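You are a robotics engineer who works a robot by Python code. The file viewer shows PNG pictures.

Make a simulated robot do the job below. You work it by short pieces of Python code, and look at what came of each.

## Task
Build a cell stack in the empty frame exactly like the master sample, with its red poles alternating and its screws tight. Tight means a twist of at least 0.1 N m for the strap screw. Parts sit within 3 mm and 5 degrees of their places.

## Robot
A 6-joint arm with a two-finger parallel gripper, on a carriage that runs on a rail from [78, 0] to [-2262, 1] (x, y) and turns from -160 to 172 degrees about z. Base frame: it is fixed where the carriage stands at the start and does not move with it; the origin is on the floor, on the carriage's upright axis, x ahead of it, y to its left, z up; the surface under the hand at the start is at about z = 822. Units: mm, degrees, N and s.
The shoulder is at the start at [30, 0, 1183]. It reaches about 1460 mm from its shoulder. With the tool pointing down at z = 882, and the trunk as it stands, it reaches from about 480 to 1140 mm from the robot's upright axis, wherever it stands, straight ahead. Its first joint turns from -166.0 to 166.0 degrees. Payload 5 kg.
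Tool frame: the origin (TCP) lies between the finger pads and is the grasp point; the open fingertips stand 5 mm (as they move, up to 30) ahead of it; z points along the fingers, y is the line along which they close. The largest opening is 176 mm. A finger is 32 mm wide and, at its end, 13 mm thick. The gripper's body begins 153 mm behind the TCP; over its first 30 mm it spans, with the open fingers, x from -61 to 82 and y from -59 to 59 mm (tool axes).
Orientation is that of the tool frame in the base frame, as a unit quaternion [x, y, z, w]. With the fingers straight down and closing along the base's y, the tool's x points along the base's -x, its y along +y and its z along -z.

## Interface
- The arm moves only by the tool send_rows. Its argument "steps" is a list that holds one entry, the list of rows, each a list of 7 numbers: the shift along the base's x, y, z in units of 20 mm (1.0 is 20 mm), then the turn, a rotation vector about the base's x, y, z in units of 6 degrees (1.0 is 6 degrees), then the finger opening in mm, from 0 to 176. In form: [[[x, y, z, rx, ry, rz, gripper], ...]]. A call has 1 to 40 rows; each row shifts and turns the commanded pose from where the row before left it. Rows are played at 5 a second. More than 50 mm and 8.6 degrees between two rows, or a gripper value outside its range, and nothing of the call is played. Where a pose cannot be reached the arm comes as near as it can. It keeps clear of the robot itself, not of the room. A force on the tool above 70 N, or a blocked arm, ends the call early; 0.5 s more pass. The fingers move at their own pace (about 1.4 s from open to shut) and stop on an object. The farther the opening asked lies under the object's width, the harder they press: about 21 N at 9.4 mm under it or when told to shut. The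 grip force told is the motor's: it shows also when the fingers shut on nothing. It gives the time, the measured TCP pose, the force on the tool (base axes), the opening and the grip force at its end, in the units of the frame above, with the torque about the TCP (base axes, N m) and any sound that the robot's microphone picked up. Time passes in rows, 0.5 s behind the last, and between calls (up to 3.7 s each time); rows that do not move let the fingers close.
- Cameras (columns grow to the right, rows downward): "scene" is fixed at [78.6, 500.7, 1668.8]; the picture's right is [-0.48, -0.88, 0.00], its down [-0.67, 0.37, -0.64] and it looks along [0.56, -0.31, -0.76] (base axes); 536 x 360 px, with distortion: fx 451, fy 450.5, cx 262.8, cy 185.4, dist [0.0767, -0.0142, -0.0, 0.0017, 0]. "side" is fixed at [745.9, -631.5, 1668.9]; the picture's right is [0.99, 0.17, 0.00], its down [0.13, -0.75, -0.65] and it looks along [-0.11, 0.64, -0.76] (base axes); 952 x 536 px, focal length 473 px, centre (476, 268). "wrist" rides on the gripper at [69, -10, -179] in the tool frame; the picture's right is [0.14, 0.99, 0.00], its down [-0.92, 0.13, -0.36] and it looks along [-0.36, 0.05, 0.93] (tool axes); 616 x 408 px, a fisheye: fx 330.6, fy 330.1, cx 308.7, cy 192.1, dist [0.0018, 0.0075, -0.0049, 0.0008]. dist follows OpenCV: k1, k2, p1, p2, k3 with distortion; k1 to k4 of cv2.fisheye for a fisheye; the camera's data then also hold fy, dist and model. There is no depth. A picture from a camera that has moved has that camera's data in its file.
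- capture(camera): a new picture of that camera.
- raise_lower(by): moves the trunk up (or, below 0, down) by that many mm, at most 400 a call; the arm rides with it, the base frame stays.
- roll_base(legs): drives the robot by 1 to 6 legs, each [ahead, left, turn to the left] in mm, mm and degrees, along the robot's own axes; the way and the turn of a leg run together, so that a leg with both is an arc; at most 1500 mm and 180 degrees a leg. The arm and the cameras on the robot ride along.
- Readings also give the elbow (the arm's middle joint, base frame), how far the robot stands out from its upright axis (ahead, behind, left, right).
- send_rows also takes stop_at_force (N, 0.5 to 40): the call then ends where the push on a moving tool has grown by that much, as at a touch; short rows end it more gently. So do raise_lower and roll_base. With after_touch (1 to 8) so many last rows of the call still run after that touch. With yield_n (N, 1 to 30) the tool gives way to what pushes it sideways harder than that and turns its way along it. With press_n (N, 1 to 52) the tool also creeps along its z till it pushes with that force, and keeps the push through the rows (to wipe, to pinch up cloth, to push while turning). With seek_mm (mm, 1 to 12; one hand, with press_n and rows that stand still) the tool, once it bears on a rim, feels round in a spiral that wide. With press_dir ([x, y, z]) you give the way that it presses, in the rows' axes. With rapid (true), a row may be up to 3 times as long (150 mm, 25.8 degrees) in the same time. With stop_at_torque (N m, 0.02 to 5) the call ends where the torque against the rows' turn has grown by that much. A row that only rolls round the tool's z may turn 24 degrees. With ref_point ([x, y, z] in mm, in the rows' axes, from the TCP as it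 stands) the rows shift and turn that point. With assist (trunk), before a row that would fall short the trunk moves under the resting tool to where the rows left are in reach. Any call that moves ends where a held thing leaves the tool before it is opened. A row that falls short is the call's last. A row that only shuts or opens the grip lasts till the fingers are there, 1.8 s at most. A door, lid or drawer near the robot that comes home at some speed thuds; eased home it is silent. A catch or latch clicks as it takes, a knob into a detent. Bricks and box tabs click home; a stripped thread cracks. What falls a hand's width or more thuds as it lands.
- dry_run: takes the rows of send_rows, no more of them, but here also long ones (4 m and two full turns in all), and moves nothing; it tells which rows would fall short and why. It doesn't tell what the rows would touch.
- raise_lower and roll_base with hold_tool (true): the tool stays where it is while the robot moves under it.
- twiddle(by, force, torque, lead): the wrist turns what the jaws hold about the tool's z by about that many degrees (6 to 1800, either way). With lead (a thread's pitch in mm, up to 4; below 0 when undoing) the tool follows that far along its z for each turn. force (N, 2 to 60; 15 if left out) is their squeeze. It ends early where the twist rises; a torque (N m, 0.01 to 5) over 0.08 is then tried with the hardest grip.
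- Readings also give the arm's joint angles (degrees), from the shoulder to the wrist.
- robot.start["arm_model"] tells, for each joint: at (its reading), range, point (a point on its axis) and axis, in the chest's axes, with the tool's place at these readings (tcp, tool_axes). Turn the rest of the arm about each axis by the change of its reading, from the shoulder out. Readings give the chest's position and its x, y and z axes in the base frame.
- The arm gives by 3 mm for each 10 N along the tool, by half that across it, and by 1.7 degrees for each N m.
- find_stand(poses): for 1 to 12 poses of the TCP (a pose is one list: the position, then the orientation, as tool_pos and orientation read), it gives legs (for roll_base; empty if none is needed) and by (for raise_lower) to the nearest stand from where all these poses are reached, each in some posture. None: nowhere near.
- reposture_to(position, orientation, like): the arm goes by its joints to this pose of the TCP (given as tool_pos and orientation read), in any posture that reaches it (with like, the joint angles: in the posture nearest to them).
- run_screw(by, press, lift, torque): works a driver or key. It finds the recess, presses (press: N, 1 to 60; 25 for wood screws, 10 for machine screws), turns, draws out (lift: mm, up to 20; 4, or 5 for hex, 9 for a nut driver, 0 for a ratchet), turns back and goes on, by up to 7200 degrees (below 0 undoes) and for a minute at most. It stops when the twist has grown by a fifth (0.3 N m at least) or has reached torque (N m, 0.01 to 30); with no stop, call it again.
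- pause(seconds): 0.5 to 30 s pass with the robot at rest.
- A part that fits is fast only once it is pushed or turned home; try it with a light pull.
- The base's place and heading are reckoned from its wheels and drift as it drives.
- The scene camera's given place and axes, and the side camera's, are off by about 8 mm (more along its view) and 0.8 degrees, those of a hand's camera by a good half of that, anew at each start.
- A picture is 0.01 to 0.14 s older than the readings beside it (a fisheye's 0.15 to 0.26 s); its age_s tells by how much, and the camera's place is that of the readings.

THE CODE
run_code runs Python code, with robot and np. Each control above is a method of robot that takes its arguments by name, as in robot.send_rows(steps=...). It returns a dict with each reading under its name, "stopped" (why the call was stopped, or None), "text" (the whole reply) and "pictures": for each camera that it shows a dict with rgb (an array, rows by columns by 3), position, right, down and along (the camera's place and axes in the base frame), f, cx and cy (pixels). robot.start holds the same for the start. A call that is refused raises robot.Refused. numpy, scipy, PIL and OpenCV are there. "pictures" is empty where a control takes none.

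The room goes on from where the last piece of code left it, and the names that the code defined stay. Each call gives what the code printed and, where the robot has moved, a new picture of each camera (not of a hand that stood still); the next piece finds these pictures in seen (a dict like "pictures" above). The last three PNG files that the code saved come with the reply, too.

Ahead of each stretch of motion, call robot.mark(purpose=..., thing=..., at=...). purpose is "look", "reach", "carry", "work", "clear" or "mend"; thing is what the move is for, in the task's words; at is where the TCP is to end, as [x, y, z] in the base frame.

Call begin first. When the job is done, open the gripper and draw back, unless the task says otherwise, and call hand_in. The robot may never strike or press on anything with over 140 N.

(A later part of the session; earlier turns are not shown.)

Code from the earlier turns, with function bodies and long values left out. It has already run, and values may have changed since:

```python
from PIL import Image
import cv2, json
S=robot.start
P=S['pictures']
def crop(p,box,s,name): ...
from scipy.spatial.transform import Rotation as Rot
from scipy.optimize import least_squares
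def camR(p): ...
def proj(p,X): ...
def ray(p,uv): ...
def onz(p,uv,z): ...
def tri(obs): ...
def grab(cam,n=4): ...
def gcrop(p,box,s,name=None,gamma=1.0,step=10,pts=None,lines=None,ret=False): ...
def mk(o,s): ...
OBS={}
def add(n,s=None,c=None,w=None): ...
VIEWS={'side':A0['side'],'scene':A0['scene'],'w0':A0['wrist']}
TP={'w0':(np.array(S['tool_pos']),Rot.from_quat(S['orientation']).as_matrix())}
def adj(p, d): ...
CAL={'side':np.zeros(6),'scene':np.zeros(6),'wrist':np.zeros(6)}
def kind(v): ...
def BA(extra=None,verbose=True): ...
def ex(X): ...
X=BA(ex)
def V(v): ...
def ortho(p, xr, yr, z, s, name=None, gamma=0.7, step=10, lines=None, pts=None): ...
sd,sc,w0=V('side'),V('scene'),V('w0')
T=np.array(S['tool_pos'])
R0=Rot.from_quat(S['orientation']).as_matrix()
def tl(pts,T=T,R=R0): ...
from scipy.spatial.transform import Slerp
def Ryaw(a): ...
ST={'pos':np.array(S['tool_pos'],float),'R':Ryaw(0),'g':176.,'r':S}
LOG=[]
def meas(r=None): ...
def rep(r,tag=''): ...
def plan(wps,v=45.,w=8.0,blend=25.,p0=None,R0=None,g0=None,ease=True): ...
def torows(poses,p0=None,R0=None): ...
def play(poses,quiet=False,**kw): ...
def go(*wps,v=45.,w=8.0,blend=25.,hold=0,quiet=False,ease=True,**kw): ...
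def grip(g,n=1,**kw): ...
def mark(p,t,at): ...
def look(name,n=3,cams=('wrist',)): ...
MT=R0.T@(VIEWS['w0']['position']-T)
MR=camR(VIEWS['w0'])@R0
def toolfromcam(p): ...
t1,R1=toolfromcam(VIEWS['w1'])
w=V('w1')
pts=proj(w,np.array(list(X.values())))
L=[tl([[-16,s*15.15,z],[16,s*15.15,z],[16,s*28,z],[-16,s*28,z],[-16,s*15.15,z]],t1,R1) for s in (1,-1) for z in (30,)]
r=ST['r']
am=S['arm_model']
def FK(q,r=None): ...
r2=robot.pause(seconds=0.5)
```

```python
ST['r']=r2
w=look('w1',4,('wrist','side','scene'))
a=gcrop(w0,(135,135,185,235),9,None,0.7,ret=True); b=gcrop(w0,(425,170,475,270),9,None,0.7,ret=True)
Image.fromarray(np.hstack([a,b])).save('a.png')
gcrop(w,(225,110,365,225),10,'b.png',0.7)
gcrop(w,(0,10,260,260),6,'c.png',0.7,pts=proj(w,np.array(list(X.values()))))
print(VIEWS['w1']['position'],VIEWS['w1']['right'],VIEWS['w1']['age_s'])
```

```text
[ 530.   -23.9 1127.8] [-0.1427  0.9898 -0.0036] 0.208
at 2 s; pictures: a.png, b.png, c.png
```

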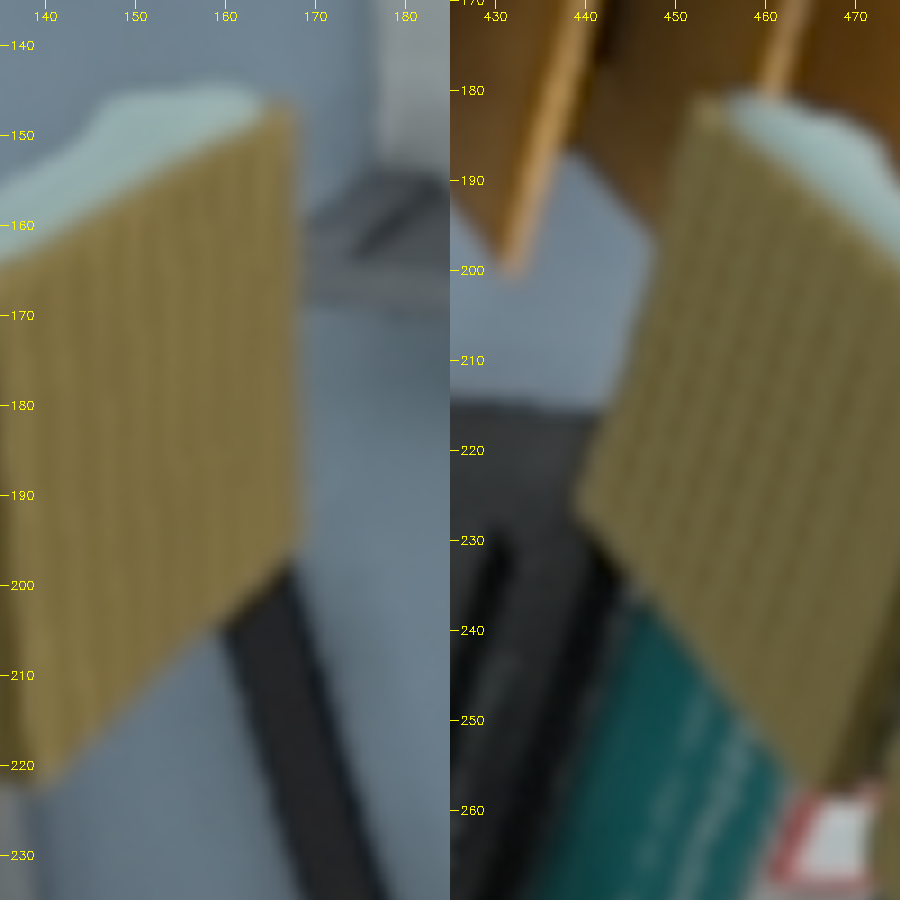

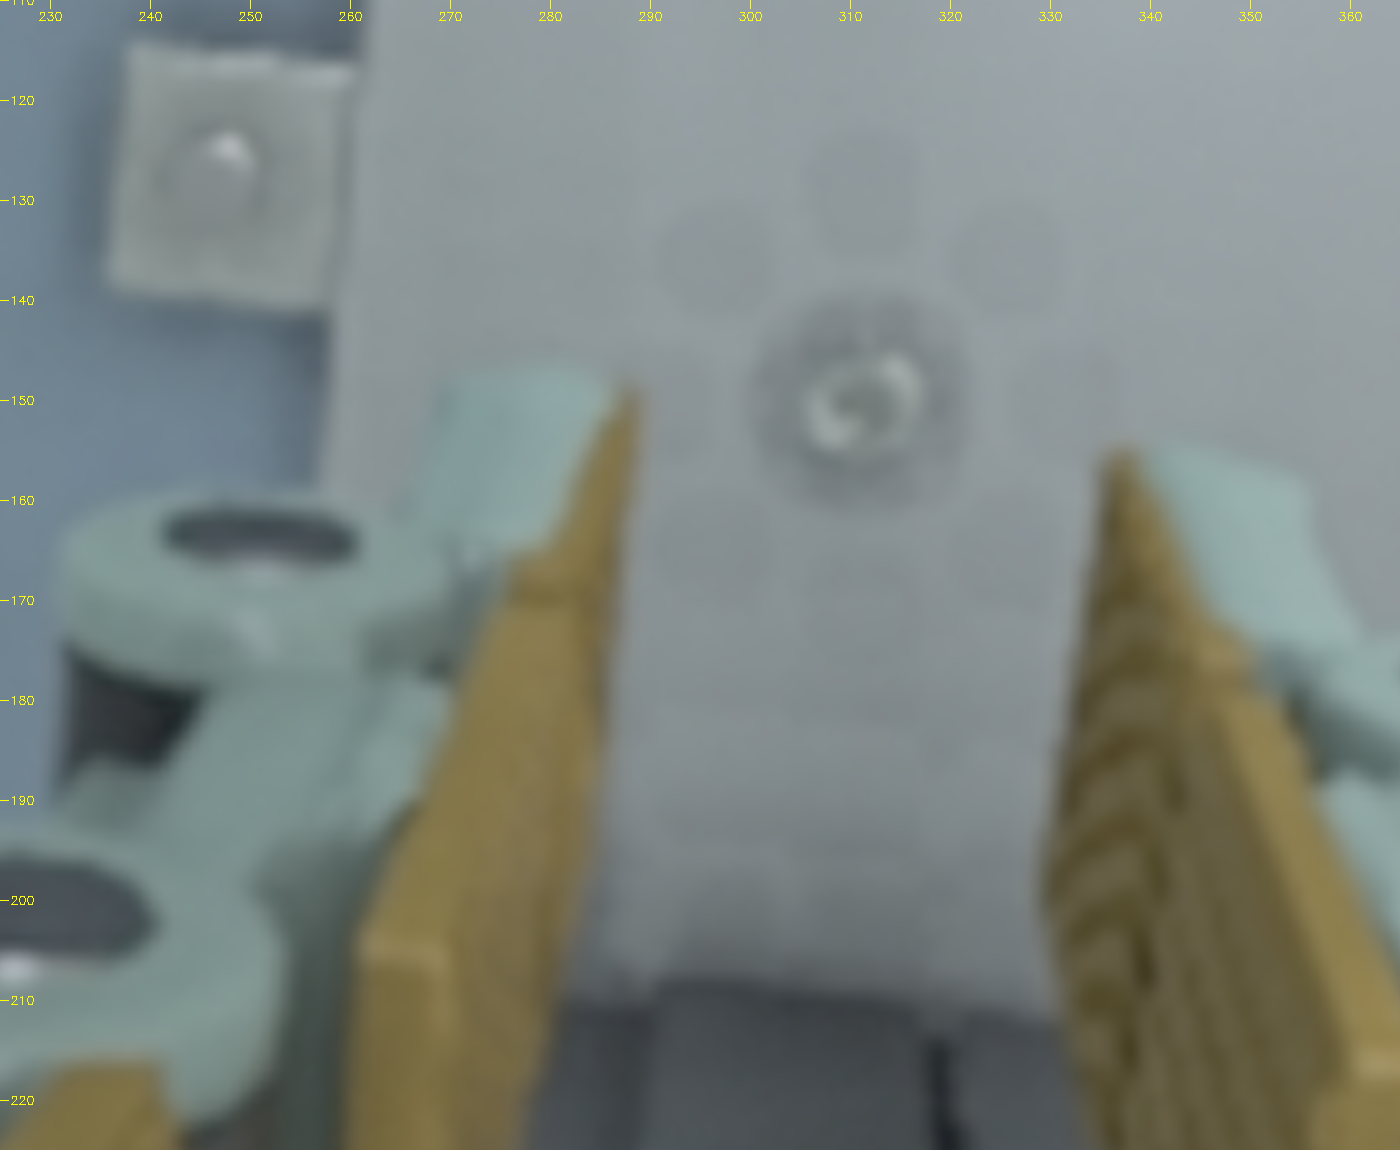

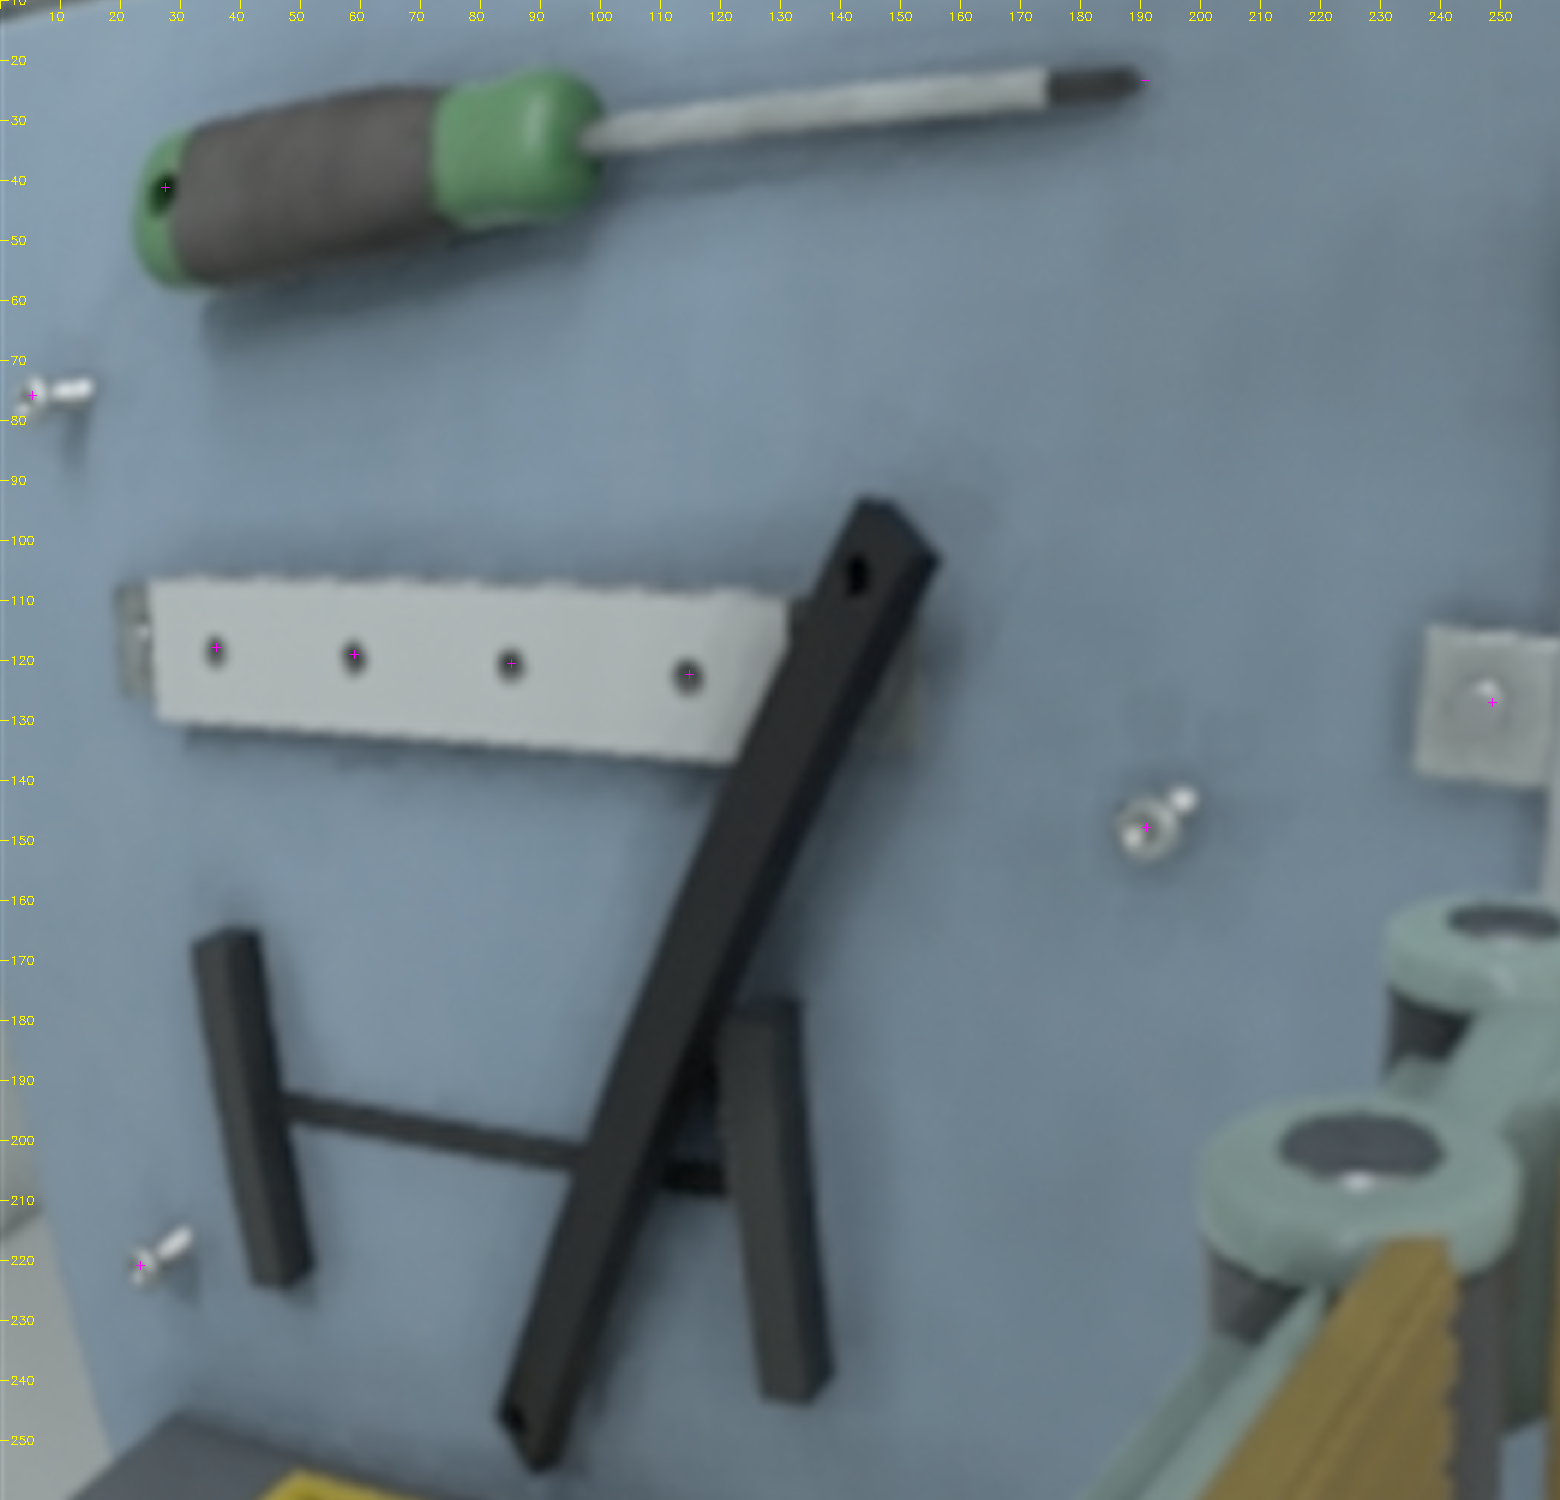

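```python
MT=np.array([69.4,-10.2,-179.0])
def addo(n,v,uv): OBS.setdefault(n,[]); OBS[n]=[o for o in OBS[n] if o[0]!=v]+[(v,np.array(uv,float))]
def blob(p,uv,r=5,dark=True,frac=0.5):
    g=p.get('fl',p['rgb']).astype(np.float32).mean(2); s=4
    u=np.array(uv,float)
    for _ in range(3):
        o=np.arange(-r*s,r*s+1)/s; mx,my=np.meshgrid(u[0]+o,u[1]+o)
        q=cv2.remap(g,mx.astype(np.float32),my.astype(np.float32),cv2.INTER_CUBIC); rr=np.hypot(mx-u[0],my-u[1])
        if not dark: q=-q
        bg=np.median(q[(rr>r*.85)&(rr<=r)]); lo=q[rr<=r].min(); wt=np.clip((bg-q)/(bg-lo)-0.3,0,frac)*(rr<=r)
        u=np.array([(mx*wt).sum(),(my*wt).sum()])/wt.sum()
    return u
for n in ['h1','h2','h3','h4']:
    for v in ['w1','w0','side','scene']: addo(n,v,blob(VIEWS[v],proj(V(v),X[n]),5 if v=='w1' else 3.5))
Wq=mk((0,10),6)
addo('dhole','w1',Wq(164,195));addo('dtip','w1',Wq(1142,81));addo('s2','w1',Wq(1146,829));addo('s1','w1',(311.4,150.3));addo('s3','w1',Wq(30,396));addo('s4','w1',Wq(141,1266))
OBS.pop('fbolt')
FING=[('w0',176.1,(1,-1),(168.6,146.3)),('w0',176.1,(-1,-1),(168.9,196)),('w0',176.1,(1,1),(452.2,180.3)),('w0',176.1,(-1,1),(438.6,226.3)),
      ('w1',30.3,(1,-1),(289.3,148.3)),('w1',30.3,(1,1),(335.4,154.3)),('w1',30.3,(-1,1),(328.9,200))]
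FP=np.array([15.5,5.,29.,0.])  # pad half width, tip z open, tip z at 30, extra gap
def BA(extra=None,verbose=True):
    global FP
    names=[n for n in OBS if len(OBS[n])>1]; X0=np.array([tri([(V(v),uv) for v,uv in OBS[n]])[0] for n in names])
    def res(x):
        cal={k:x[6*i:6*i+6] for i,k in enumerate(CAL)}; fp=x[18:22]
        X=dict(zip(names,x[22:].reshape(-1,3))); r=[]
        for v in VIEWS:
            L=[(X[n],uv) for n in names for vv,uv in OBS[n] if vv==v]
            if L: r.append(((proj(adj(VIEWS[v],cal[kind(v)]),np.array([a for a,b in L]))-np.array([b for a,b in L]))/0.3).ravel())
        for k in cal:
            sg=np.array([4.5,4.5,7,.5,.5,.5])*(0.55 if k=='wrist' else 1); r.append(cal[k]/sg)
        for v,wd,(sx,sy),uv in FING:
            t,R=toolfromcam(VIEWS[v]); z=fp[1] if wd>100 else fp[2]
            r.append((proj(adj(VIEWS[v],cal['wrist']),t+R@[sx*fp[0],sy*(wd+fp[3])/2,z])-uv)/.5)
        r.append([(fp[1]-5)/.7,fp[3]/.5])
        if extra: r.append(np.array(extra(X)))
        return np.concatenate(r)
    s=least_squares(res,np.concatenate([CAL[k] for k in CAL]+[FP,X0.ravel()]),loss='soft_l1',f_scale=2)
    for i,k in enumerate(CAL): CAL[k]=s.x[6*i:6*i+6]
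    FP=s.x[18:22]; X=dict(zip(names,s.x[22:].reshape(-1,3)))
    for k in CAL: print(k,CAL[k].round(2))
    print('FP',FP.round(2))
    for v,wd,(sx,sy),uv in FING:
        t,R=toolfromcam(VIEWS[v]); print((proj(V(v),t+R@[sx*FP[0],sy*(wd+FP[3])/2,FP[1] if wd>100 else FP[2]])-uv).round(1),end=' ')
    print()
    if verbose:
        for n in names: print(n,X[n].round(1),[ (v,tuple((proj(V(v),X[n])-uv).round(1).tolist())) for v,uv in OBS[n]])
    return X
X=BA(ex)
print(toolfromcam(VIEWS['w1'])[0])
```

```text
side [-1.14 -3.18  3.3  -0.61 -0.21 -0.19]
scene [ 2.6  -2.75 -4.07  0.46  0.37  0.09]
wrist [ 1.59 -0.21  0.6   0.38  0.52 -0.5 ]
FP [16.31  5.01 29.22  0.05]
[-0.3 -0.5] [ 0.4 -0.7] [-0.2  0.5] [0.  0.6] [0.1 0.1] [ 0.4 -0.1] [-0.4 -0. ] 
h1 [ 597.7 -213.8  833.2] [('w1', (0.0, -0.0)), ('w0', (-0.1, -0.0)), ('side', (0.0, -0.0)), ('scene', (-0.0, -0.0))]
h2 [ 597.6 -253.7  833.2] [('w1', (-0.0, 0.0)), ('w0', (0.0, -0.0)), ('side', (-0.0, -0.0)), ('scene', (-0.1, -0.0))]
h3 [ 597.7 -293.5  833.2] [('w1', (-0.0, -0.1)), ('w0', (0.1, 0.2)), ('side', (0.1, -0.0)), ('scene', (0.0, -0.0))]
h4 [ 597.8 -333.4  833.2] [('w1', (0.0, -0.1)), ('w0', (0.0, 0.0)), ('side', (0.0, 0.1)), ('scene', (-0.0, -0.1))]
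dhole [ 509.5 -325.9  853.4] [('side', (0.1, 0.1)), ('scene', (-0.3, 0.0)), ('w0', (-0.1, 0.4)), ('w1', (-0.1, -0.5))]
dtip [ 498.5 -138.   827.6] [('side', (0.1, -0.0)), ('scene', (-0.1, 0.3)), ('w0', (-0.4, -0.1)), ('w1', (0.1, 0.0))]
Ao [561.4 186.1 914.5] [('side', (0.0, -0.0)), ('scene', (0.0, 0.0)), ('w0', (-0.0, 0.0))]
Ar [591.6 149.5 917.3] [('side', (0.5, 0.0)), ('scene', (0.4, -0.1)), ('w0', (0.2, -0.1))]
Ak [532.4 222.6 915.3] [('scene', (-0.2, -0.1)), ('w0', (-0.1, -0.1))]
Bo [789.4 154.9 910.7] [('side', (-0.2, -0.2)), ('scene', (0.2, -0.2)), ('w0', (0.0, 0.1))]
Br [748.4 131.5 912.7] [('side', (-0.4, 0.1)), ('scene', (0.5, 0.1)), ('w0', (0.2, 0.5))]
Bk [831.1 177.6 912.6] [('side', (-0.4, -0.2)), ('scene', (-0.1, -0.2)), ('w0', (-0.1, 0.2))]
Co [925.2 298.4 910.8] [('side', (0.3, 0.2)), ('scene', (0.0, 0.1)), ('w0', (0.1, -0.2))]
Cr [905.7 339.8 913. ] [('side', (0.0, 0.7)), ('scene', (-0.5, 0.5)), ('w0', (-0.2, -0.0))]
Ck [946.3 255.1 913. ] [('side', (-0.0, -0.0)), ('scene', (0.1, -0.0)), ('w0', (0.0, 0.1))]
Do [805.1 410.2 913.6] [('side', (0.4, 0.1)), ('scene', (0.3, 0.1)), ('w0', (0.2, -0.0))]
Dk [853.4 410.8 915.1] [('side', (-0.2, 0.2)), ('scene', (-0.2, -0.1)), ('w0', (-0.1, 0.0))]
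Dr [758.4 410.8 915.1] [('side', (0.0, -0.2)), ('scene', (0.1, -0.0))]
Eo [805.1 466.2 913.6] [('side', (0.3, -0.3)), ('scene', (0.2, 0.2))]
Ek [853.3 466.8 915.2] [('side', (-0.0, -0.3)), ('scene', (-0.2, 0.2)), ('w0', (-0.6, -0.1))]
Er [758.1 466.1 915.1] [('side', (-0.2, 0.0)), ('scene', (-0.1, -0.2))]
Fo [806.4 521.1 913.6] [('side', (-0.1, 0.1)), ('scene', (-0.1, -0.0))]
Fr [853.2 521.6 915.1] [('side', (0.1, 0.0)), ('scene', (0.0, 0.1))]
Fk [757.2 520.1 915. ] [('side', (-0.5, 0.2)), ('scene', (-0.2, -0.4))]
P1n [825.3   7.3 914.4] [('side', (0.0, -0.0)), ('scene', (0.2, 0.2)), ('w0', (0.0, 0.1))]
P1f [876.8   7.3 914.3] [('side', (-0.0, -0.1)), ('scene', (0.0, -0.2))]
P2n [825.2  82.2 914.5] [('side', (0.1, 0.0)), ('scene', (0.0, 0.1)), ('w0', (-0.0, -0.1))]
rk1 [722.2 222.7 823.5] [('scene', (0.3, 0.0)), ('w0', (0.1, 0.1))]
rk2 [889.9 223.8 823.5] [('side', (0.2, -0.2)), ('scene', (-0.1, 0.1)), ('w0', (-0.2, -0.2))]
s2 [ 614.7 -124.8  839.2] [('side', (0.1, -0.3)), ('scene', (0.0, -0.2)), ('w0', (-0.1, -0.1)), ('w1', (-0.0, -0.0))]
s3 [ 545.7 -384.8  839.4] [('side', (-0.1, 0.0)), ('scene', (0.2, 0.2)), ('w0', (0.3, 0.1)), ('w1', (0.0, 0.1))]
s4 [ 736.9 -383.6  839.4] [('side', (-0.1, 0.1)), ('scene', (0.1, 0.0)), ('w0', (0.1, 0.1)), ('w1', (0.1, 0.0))]
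s1 [602.8 -12.8 841.4] [('side', (-0.1, 0.1)), ('scene', (-0.1, -0.3)), ('w0', (0.1, -0.1)), ('w1', (-0.1, -0.0))]
[599.62011886 -14.2370261  948.85569027]
at 2 s; pictures: none, as the robot has not moved
```

```python
def tool(name): return toolfromcam(VIEWS[name])
def tipz(w): return 29.8-(29.8-5)*((w+5)/181)**2.2 if w>0 else 29.8
print([ (w_,round(tipz(w_),1)) for w_ in (3,10,30,100,148,156,176)])
t,R=tool('w1'); OFF=ST['pos']-t; print('cmd-actual',OFF)
go((np.array([610.8,-12.8,867])+OFF,None,20),v=25,hold=3)
w=look('w2',4,('wrist','side','scene')); t,R=tool('w2'); print(t,Rot.from_matrix(R@Ryaw(0).T).as_rotvec(degrees=True))
def circ(c,r,n=16): a=np.linspace(0,2*np.pi,n+1); return np.array(c)+r*np.stack([np.cos(a),np.sin(a),0*a],-1)
gcrop(w,(260,120,370,220),10,'a.png',0.7,pts=proj(w,[X['s1'],X['s1']-[0,0,17],t+R@[8,0,25]]))
gcrop(V('side2'),(435,270,485,330),14,'b.png',0.7)
gcrop(V('scene2'),(320,145,380,205),14,'c.png',0.7)
```

```text
[(3, 29.8), (10, 29.7), (30, 29.1), (100, 22.3), (148, 12.7), (156, 10.6), (176, 5.0)]
cmd-actual [1.77988114 0.0370261  1.14430973]
 t 4.1 pos [613.3 -13.6 866.3] err [ 0.7 -0.8 -1.8] rerr [-0.34 -0.11  0.23] F [0.0, 0.4, -0.4] T [-0.02, 0.0, -0.01] w 20.3 gf 0.0 stop None {}
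[614.56688196 -13.68309277 868.23876702] [-0.33765942 -0.16174187  0.223311  ]
at 4 s; pictures: scene, wrist, side, a.png, b.png, c.png
```

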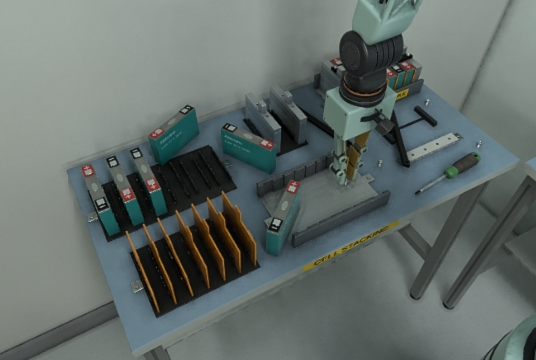

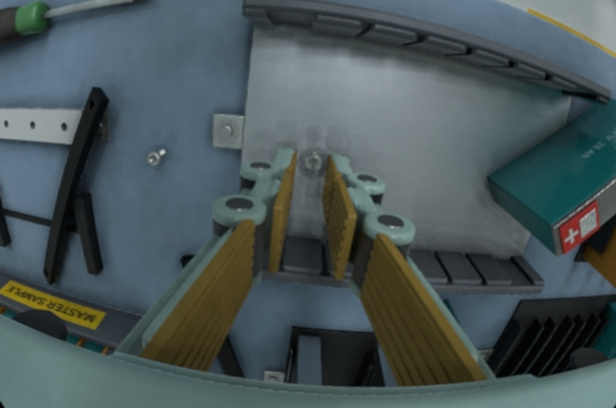

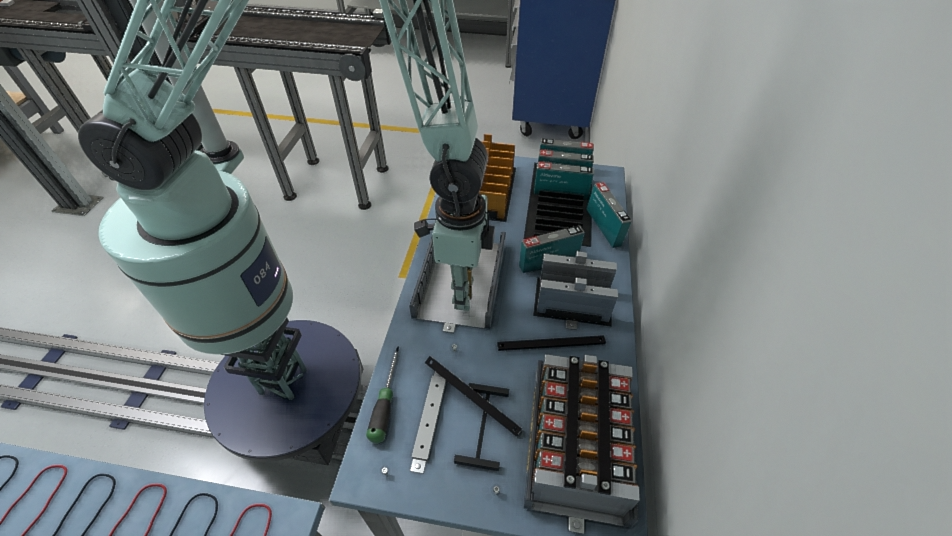

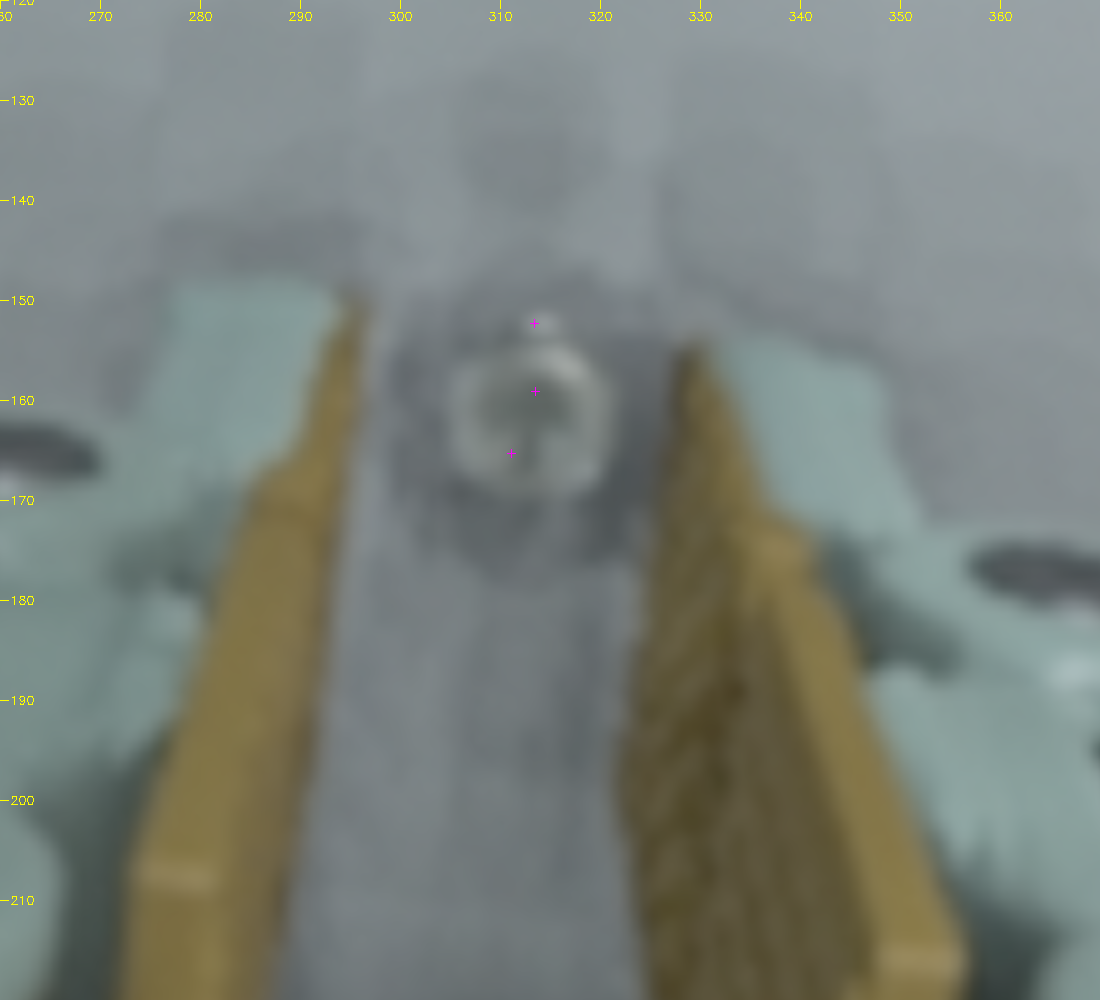

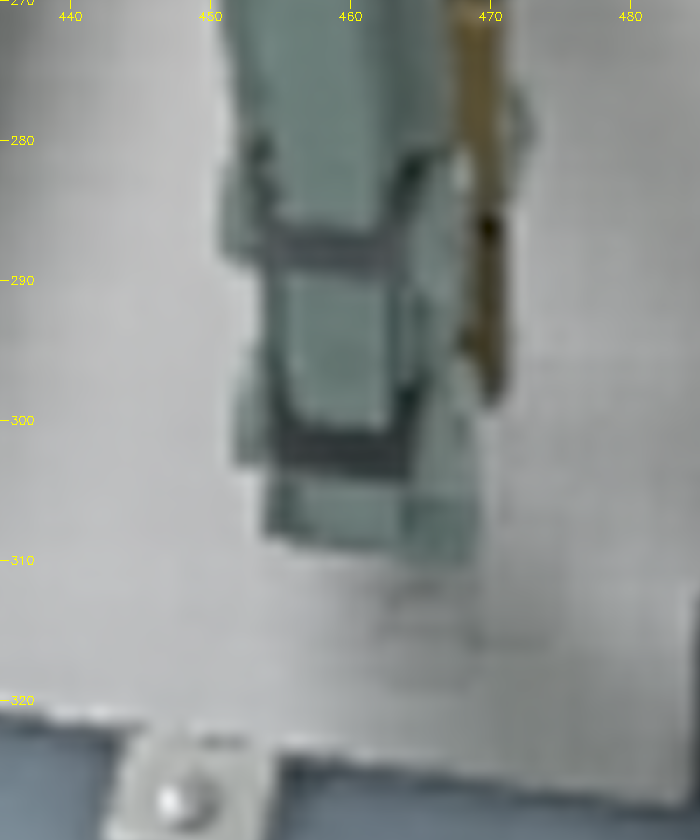

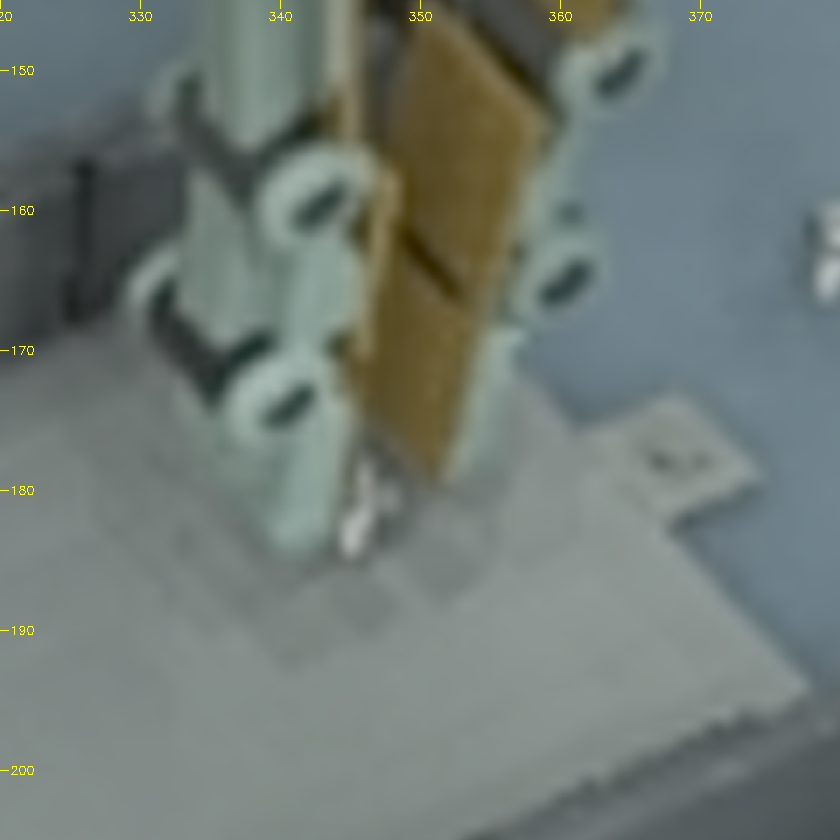

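```python
def terr(R,yaw): return Rot.from_matrix(R@Ryaw(yaw).T).as_rotvec(degrees=True).round(2)
def see(name,cams=('wrist',),n=3):
    w=look(name,n,cams); t,R=tool(name)
    print(name,'tool',t.round(2),'cmd',ST['pos'].round(2),'d',(t-ST['pos']).round(2),'rerr',Rot.from_matrix(R@ST['R'].T).as_rotvec(degrees=True).round(2)); return w,t,R
p=ST['pos']+[-2.5,1.2,-1.5]
play([(p,ST['R'],20),(p,ST['R'],20),(p,ST['R'],0),(p,ST['R'],0),(p,ST['R'],0)])
w,t,R=see('w3',('wrist','scene'))
gcrop(w,(260,120,370,220),10,'a.png',0.7)
gcrop(V('scene3'),(320,145,380,205),14,'c.png',0.7)
```

```text
t 5.8 pos [610.  -12.5 865.1] err [-0.1 -0.9 -1.5] rerr [-0.11  0.23  0.23] F [-0.5, 0.1, -0.2] T [-0.03, 0.0, 0.02] w 10.4 gf 20.8 stop None {}
w3 tool [610.16 -11.96 866.47] cmd [610.08 -11.56 866.64] d [ 0.08 -0.4  -0.18] rerr [-0.16  0.25  0.27]
at 6 s; pictures: scene, wrist, side, a.png, c.png
```

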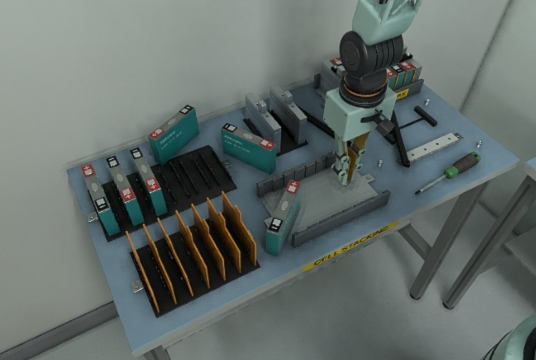

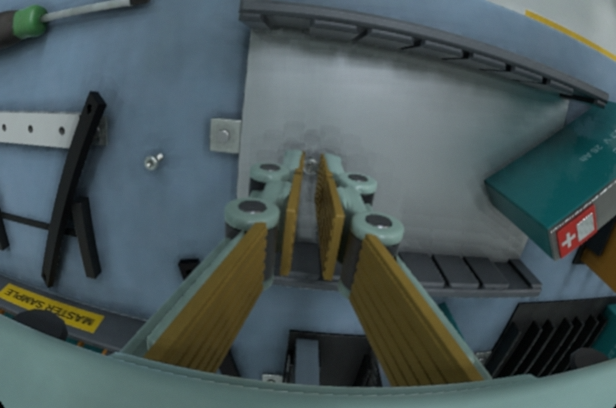

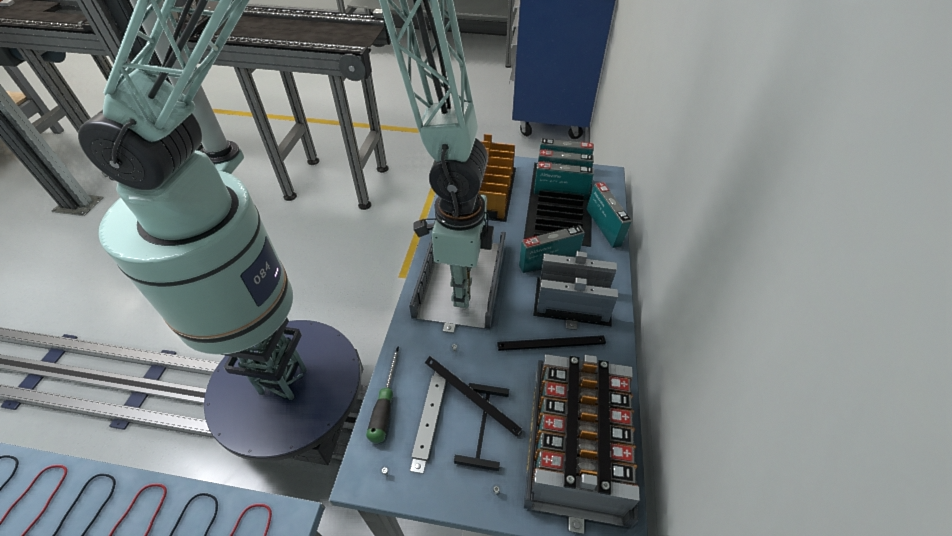

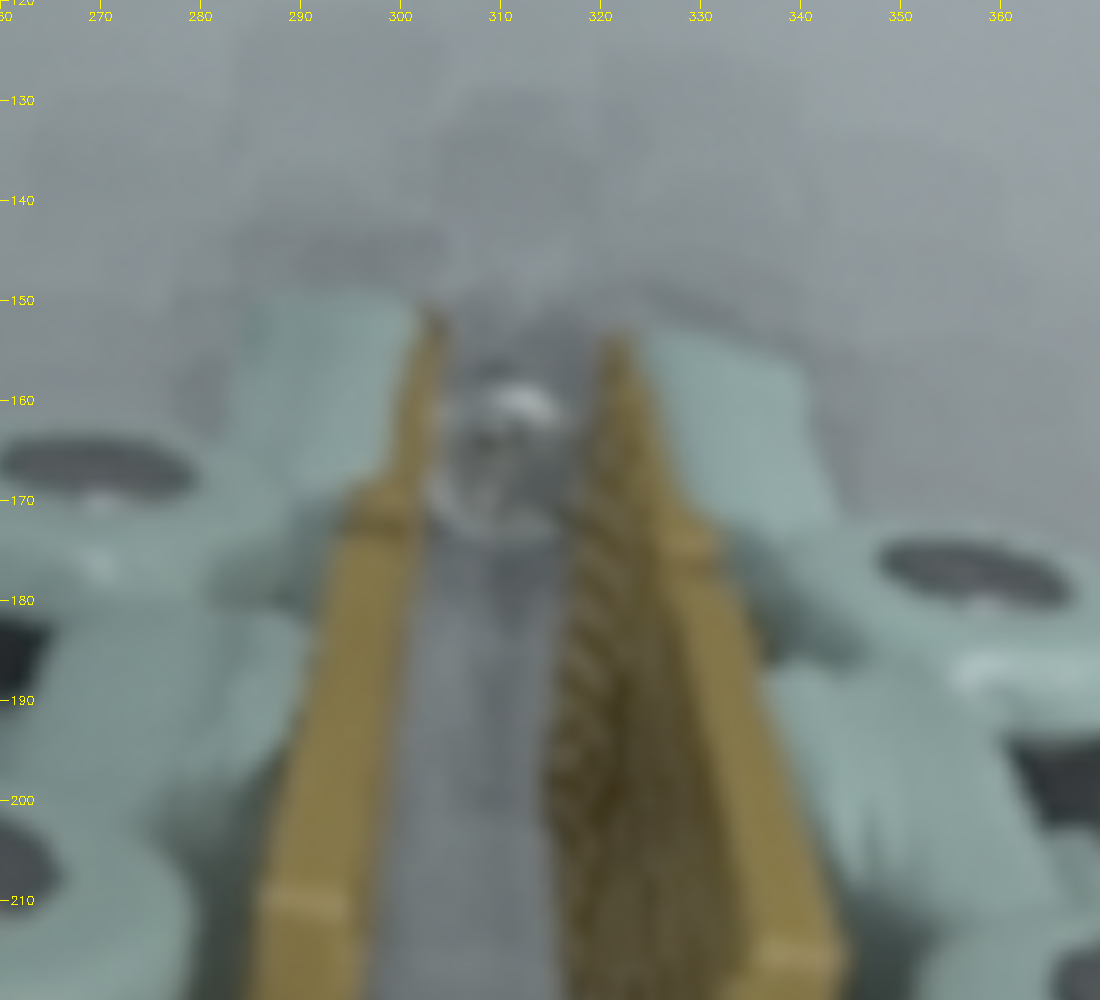

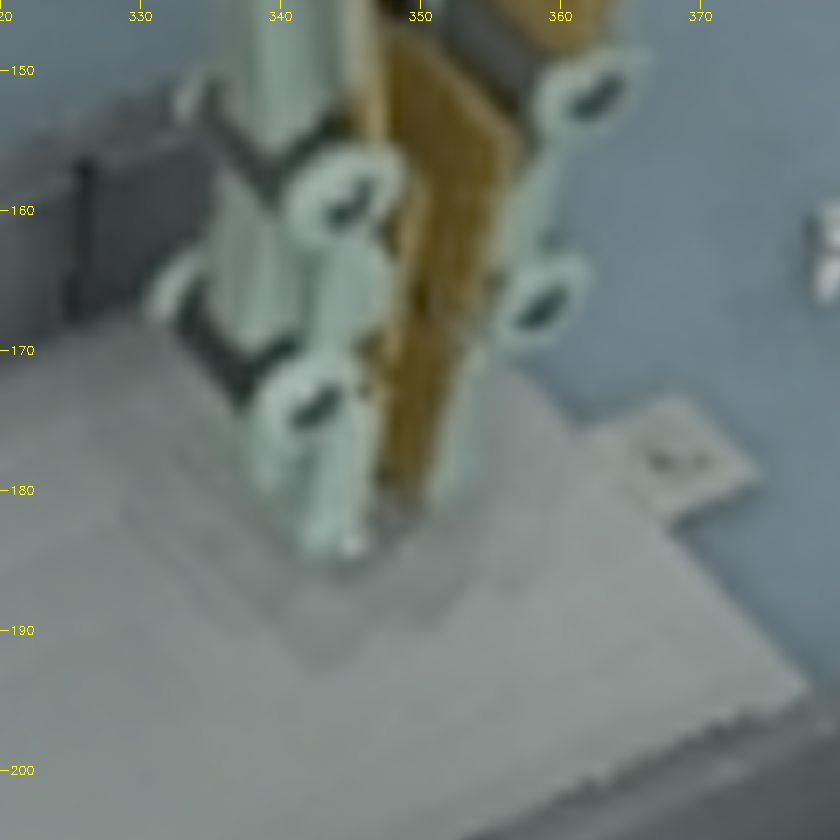

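```python
def intool(w,t,R,uv,z):
    d=R.T@ray(w,uv)[0]; o=R.T@(w['position']-t); return o+d*(z-o[2])/d[2]
hd=intool(w,t,R,(310.3,165.8),26); print('head in tool',hd, R.T@(X['s1']-t))
SCR=np.array([hd[0],0,42.5])
tgt=X['h2']+[0,0,5]-Ryaw(0)@SCR
mark('carry','screw in the frame',X['h2']+[7,0,31])
p=ST['pos']
go((p+[0,-8,42],),([tgt[0],tgt[1]+10,908],),(tgt,None,None,15),v=40,hold=3)
w,t,R=see('w4',('wrist','scene','side'))
print('tip',t+R@SCR,'hole',X['h2'])
gcrop(w,(220,110,410,230),8,'a.png',0.7,pts=proj(w,[X['h1'],X['h2'],X['h3'],t+R@SCR]))
gcrop(V('scene4'),(395,115,455,175),14,'b.png',0.7)
gcrop(V('side4'),(405,365,465,430),14,'c.png',0.7)
for n in ['h1','h3','h4']:
    u=proj(w,X[n]); print(n,u,blob(w,u,8))
```

```text
head in tool [ 7.28546439 -0.39475471 26.        ] [ 7.21097388 -0.73768507 25.14461936]
 t 8.5 pos [ 605.6 -254.8  879.2] err [ 0.7 -1.1 -1.5] rerr [-0.11  0.    0.23] F [-0.5, 0.7, 0.0] T [-0.04, 0.0, -0.03] w 10.4 gf 20.8 stop None {}
w4 tool [ 605.91 -254.15  880.15] cmd [ 604.93 -253.74  880.67] d [ 0.98 -0.41 -0.52] rerr [-0.16  0.02  0.21]
tip [ 598.61091191 -254.29022527  837.65334429] hole [ 597.64548039 -253.74003979  833.16746959]
h1 [367.03080373 163.45519128] [363.73166356 162.4991507 ]
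h3 [256.01822982 149.28918554] [254.14794386 148.87651519]
h4 [202.40711775 143.45637779] [201.12107582 142.96131922]
at 9 s; pictures: scene, wrist, side, a.png, b.png, c.png
```

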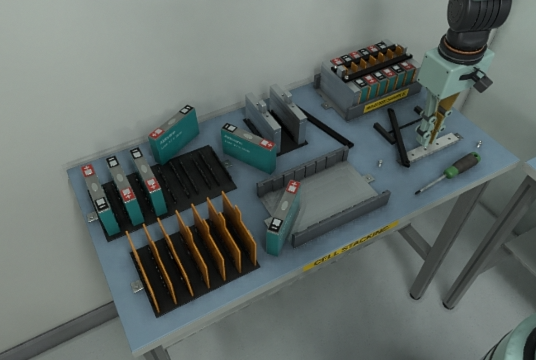

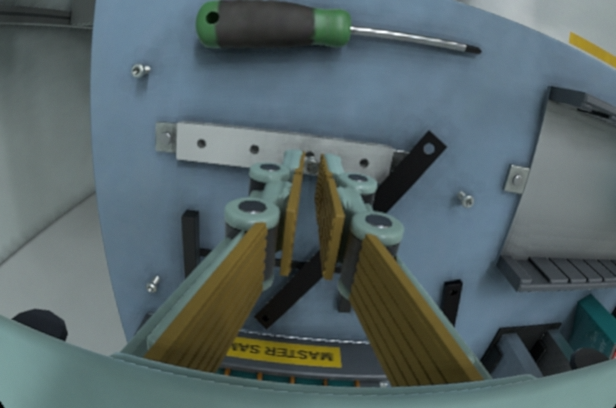

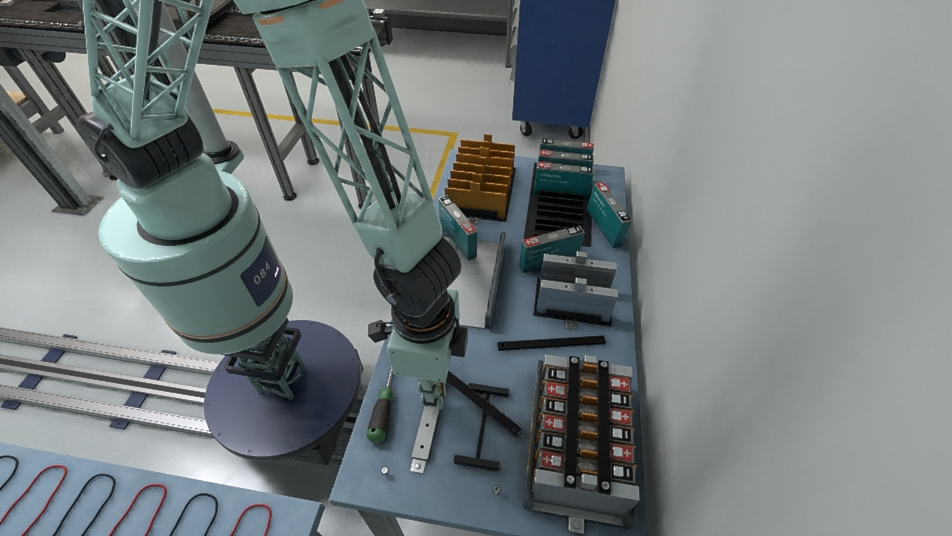

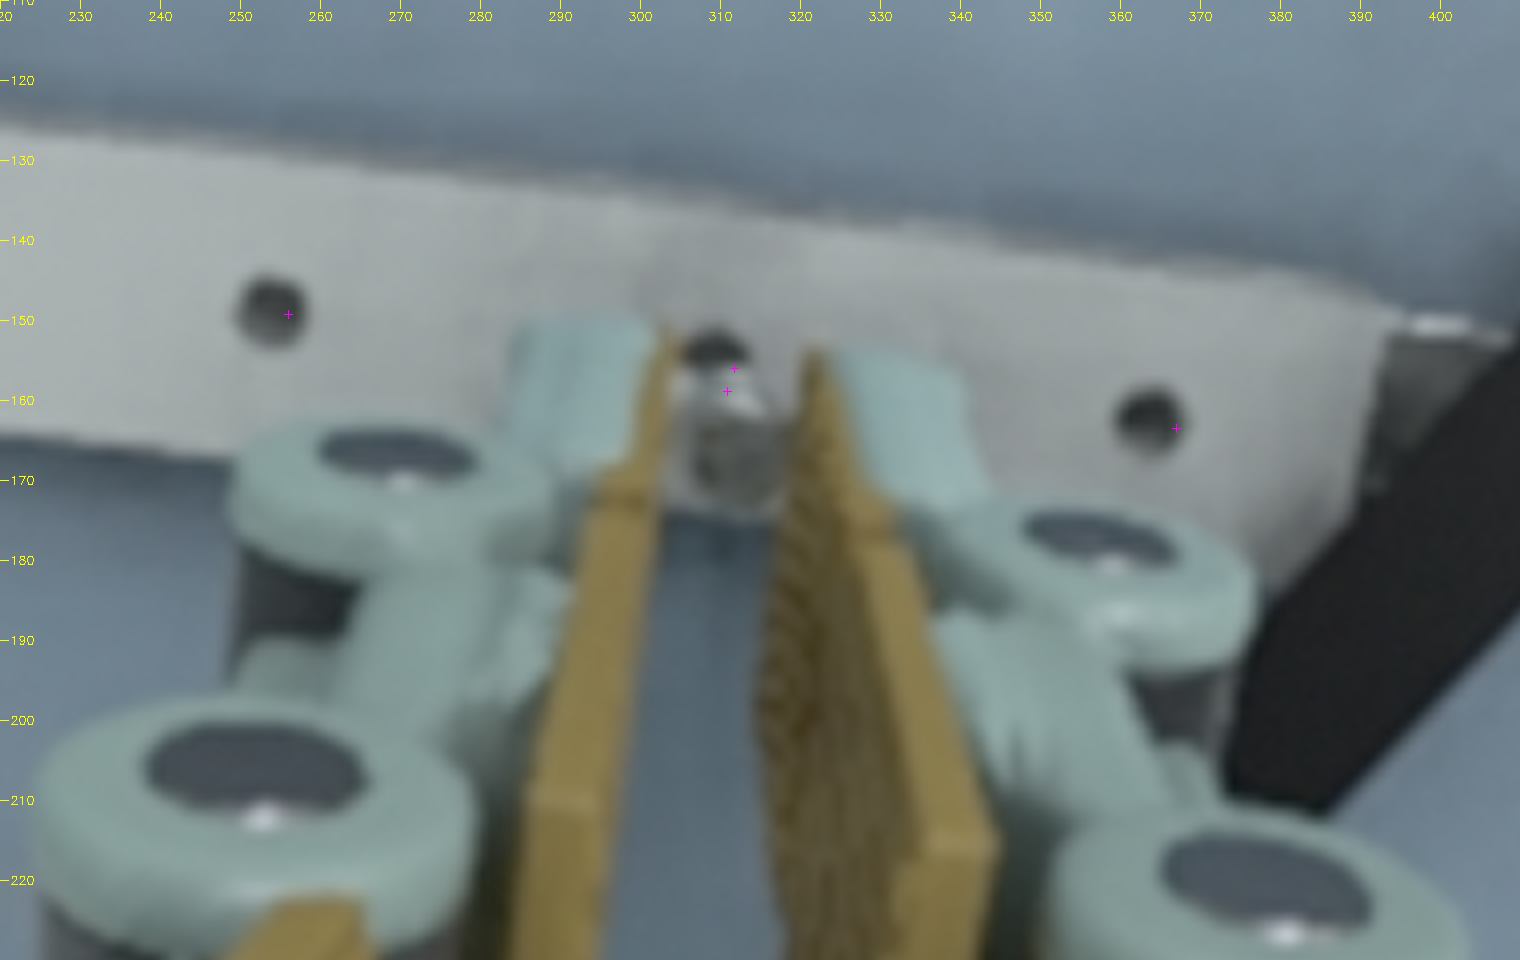

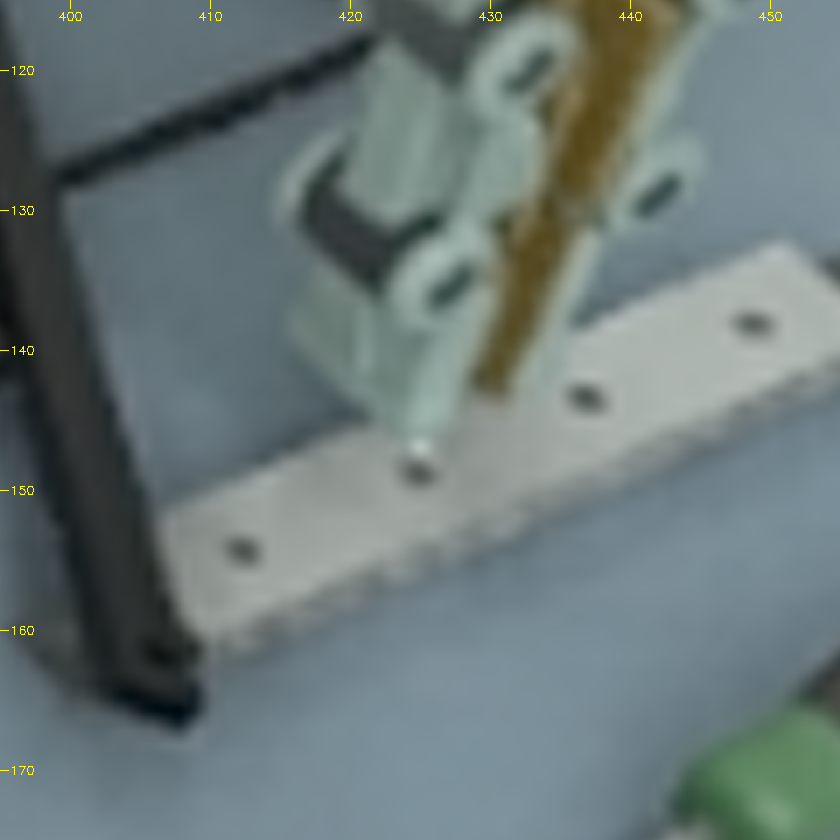

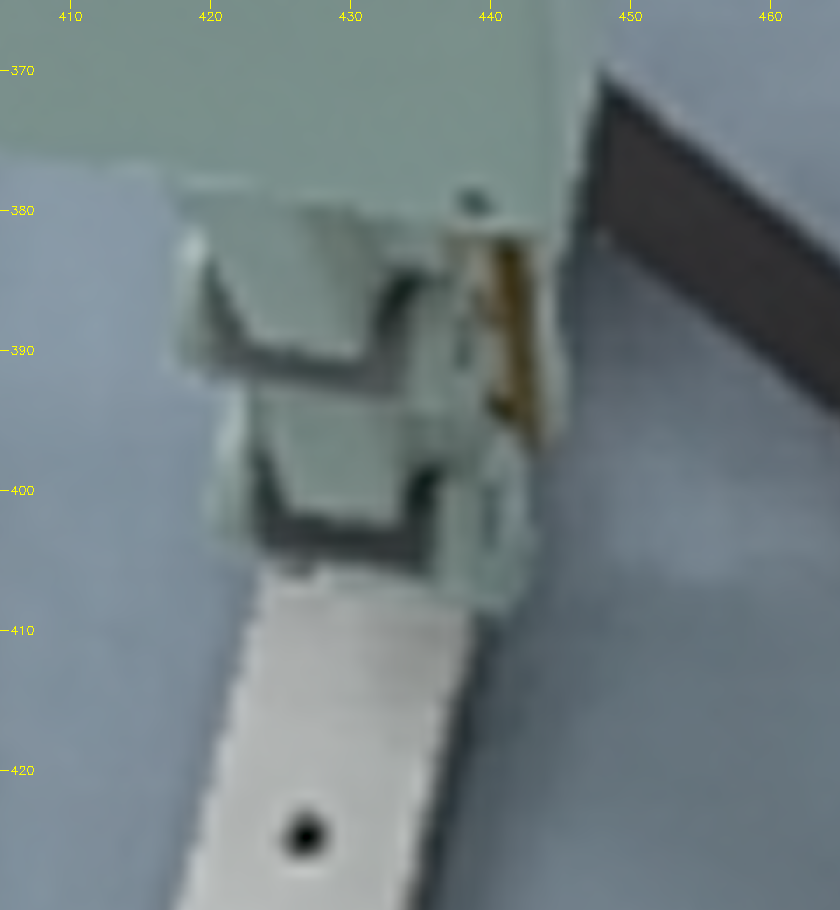

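```python
for n in ['h1','h3','h4']: addo(n,'w4',blob(w,proj(w,X[n])-[2,.5],8))
addo('dhole','w4',blob(w,(212,17),7))
gcrop(w,(110,0,550,230),3.6,'a.png',0.7,step=20,pts=proj(w,np.array(list(X.values()))))
w2=V('w2'); gcrop(w2,(0,0,260,200),6,'b.png',0.7,pts=proj(w2,np.array(list(X.values()))))
w3=V('w3'); gcrop(w3,(0,0,260,200),6,'c.png',0.7,pts=proj(w3,np.array(list(X.values()))))
```

```text
at 9 s; pictures: a.png, b.png, c.png
```

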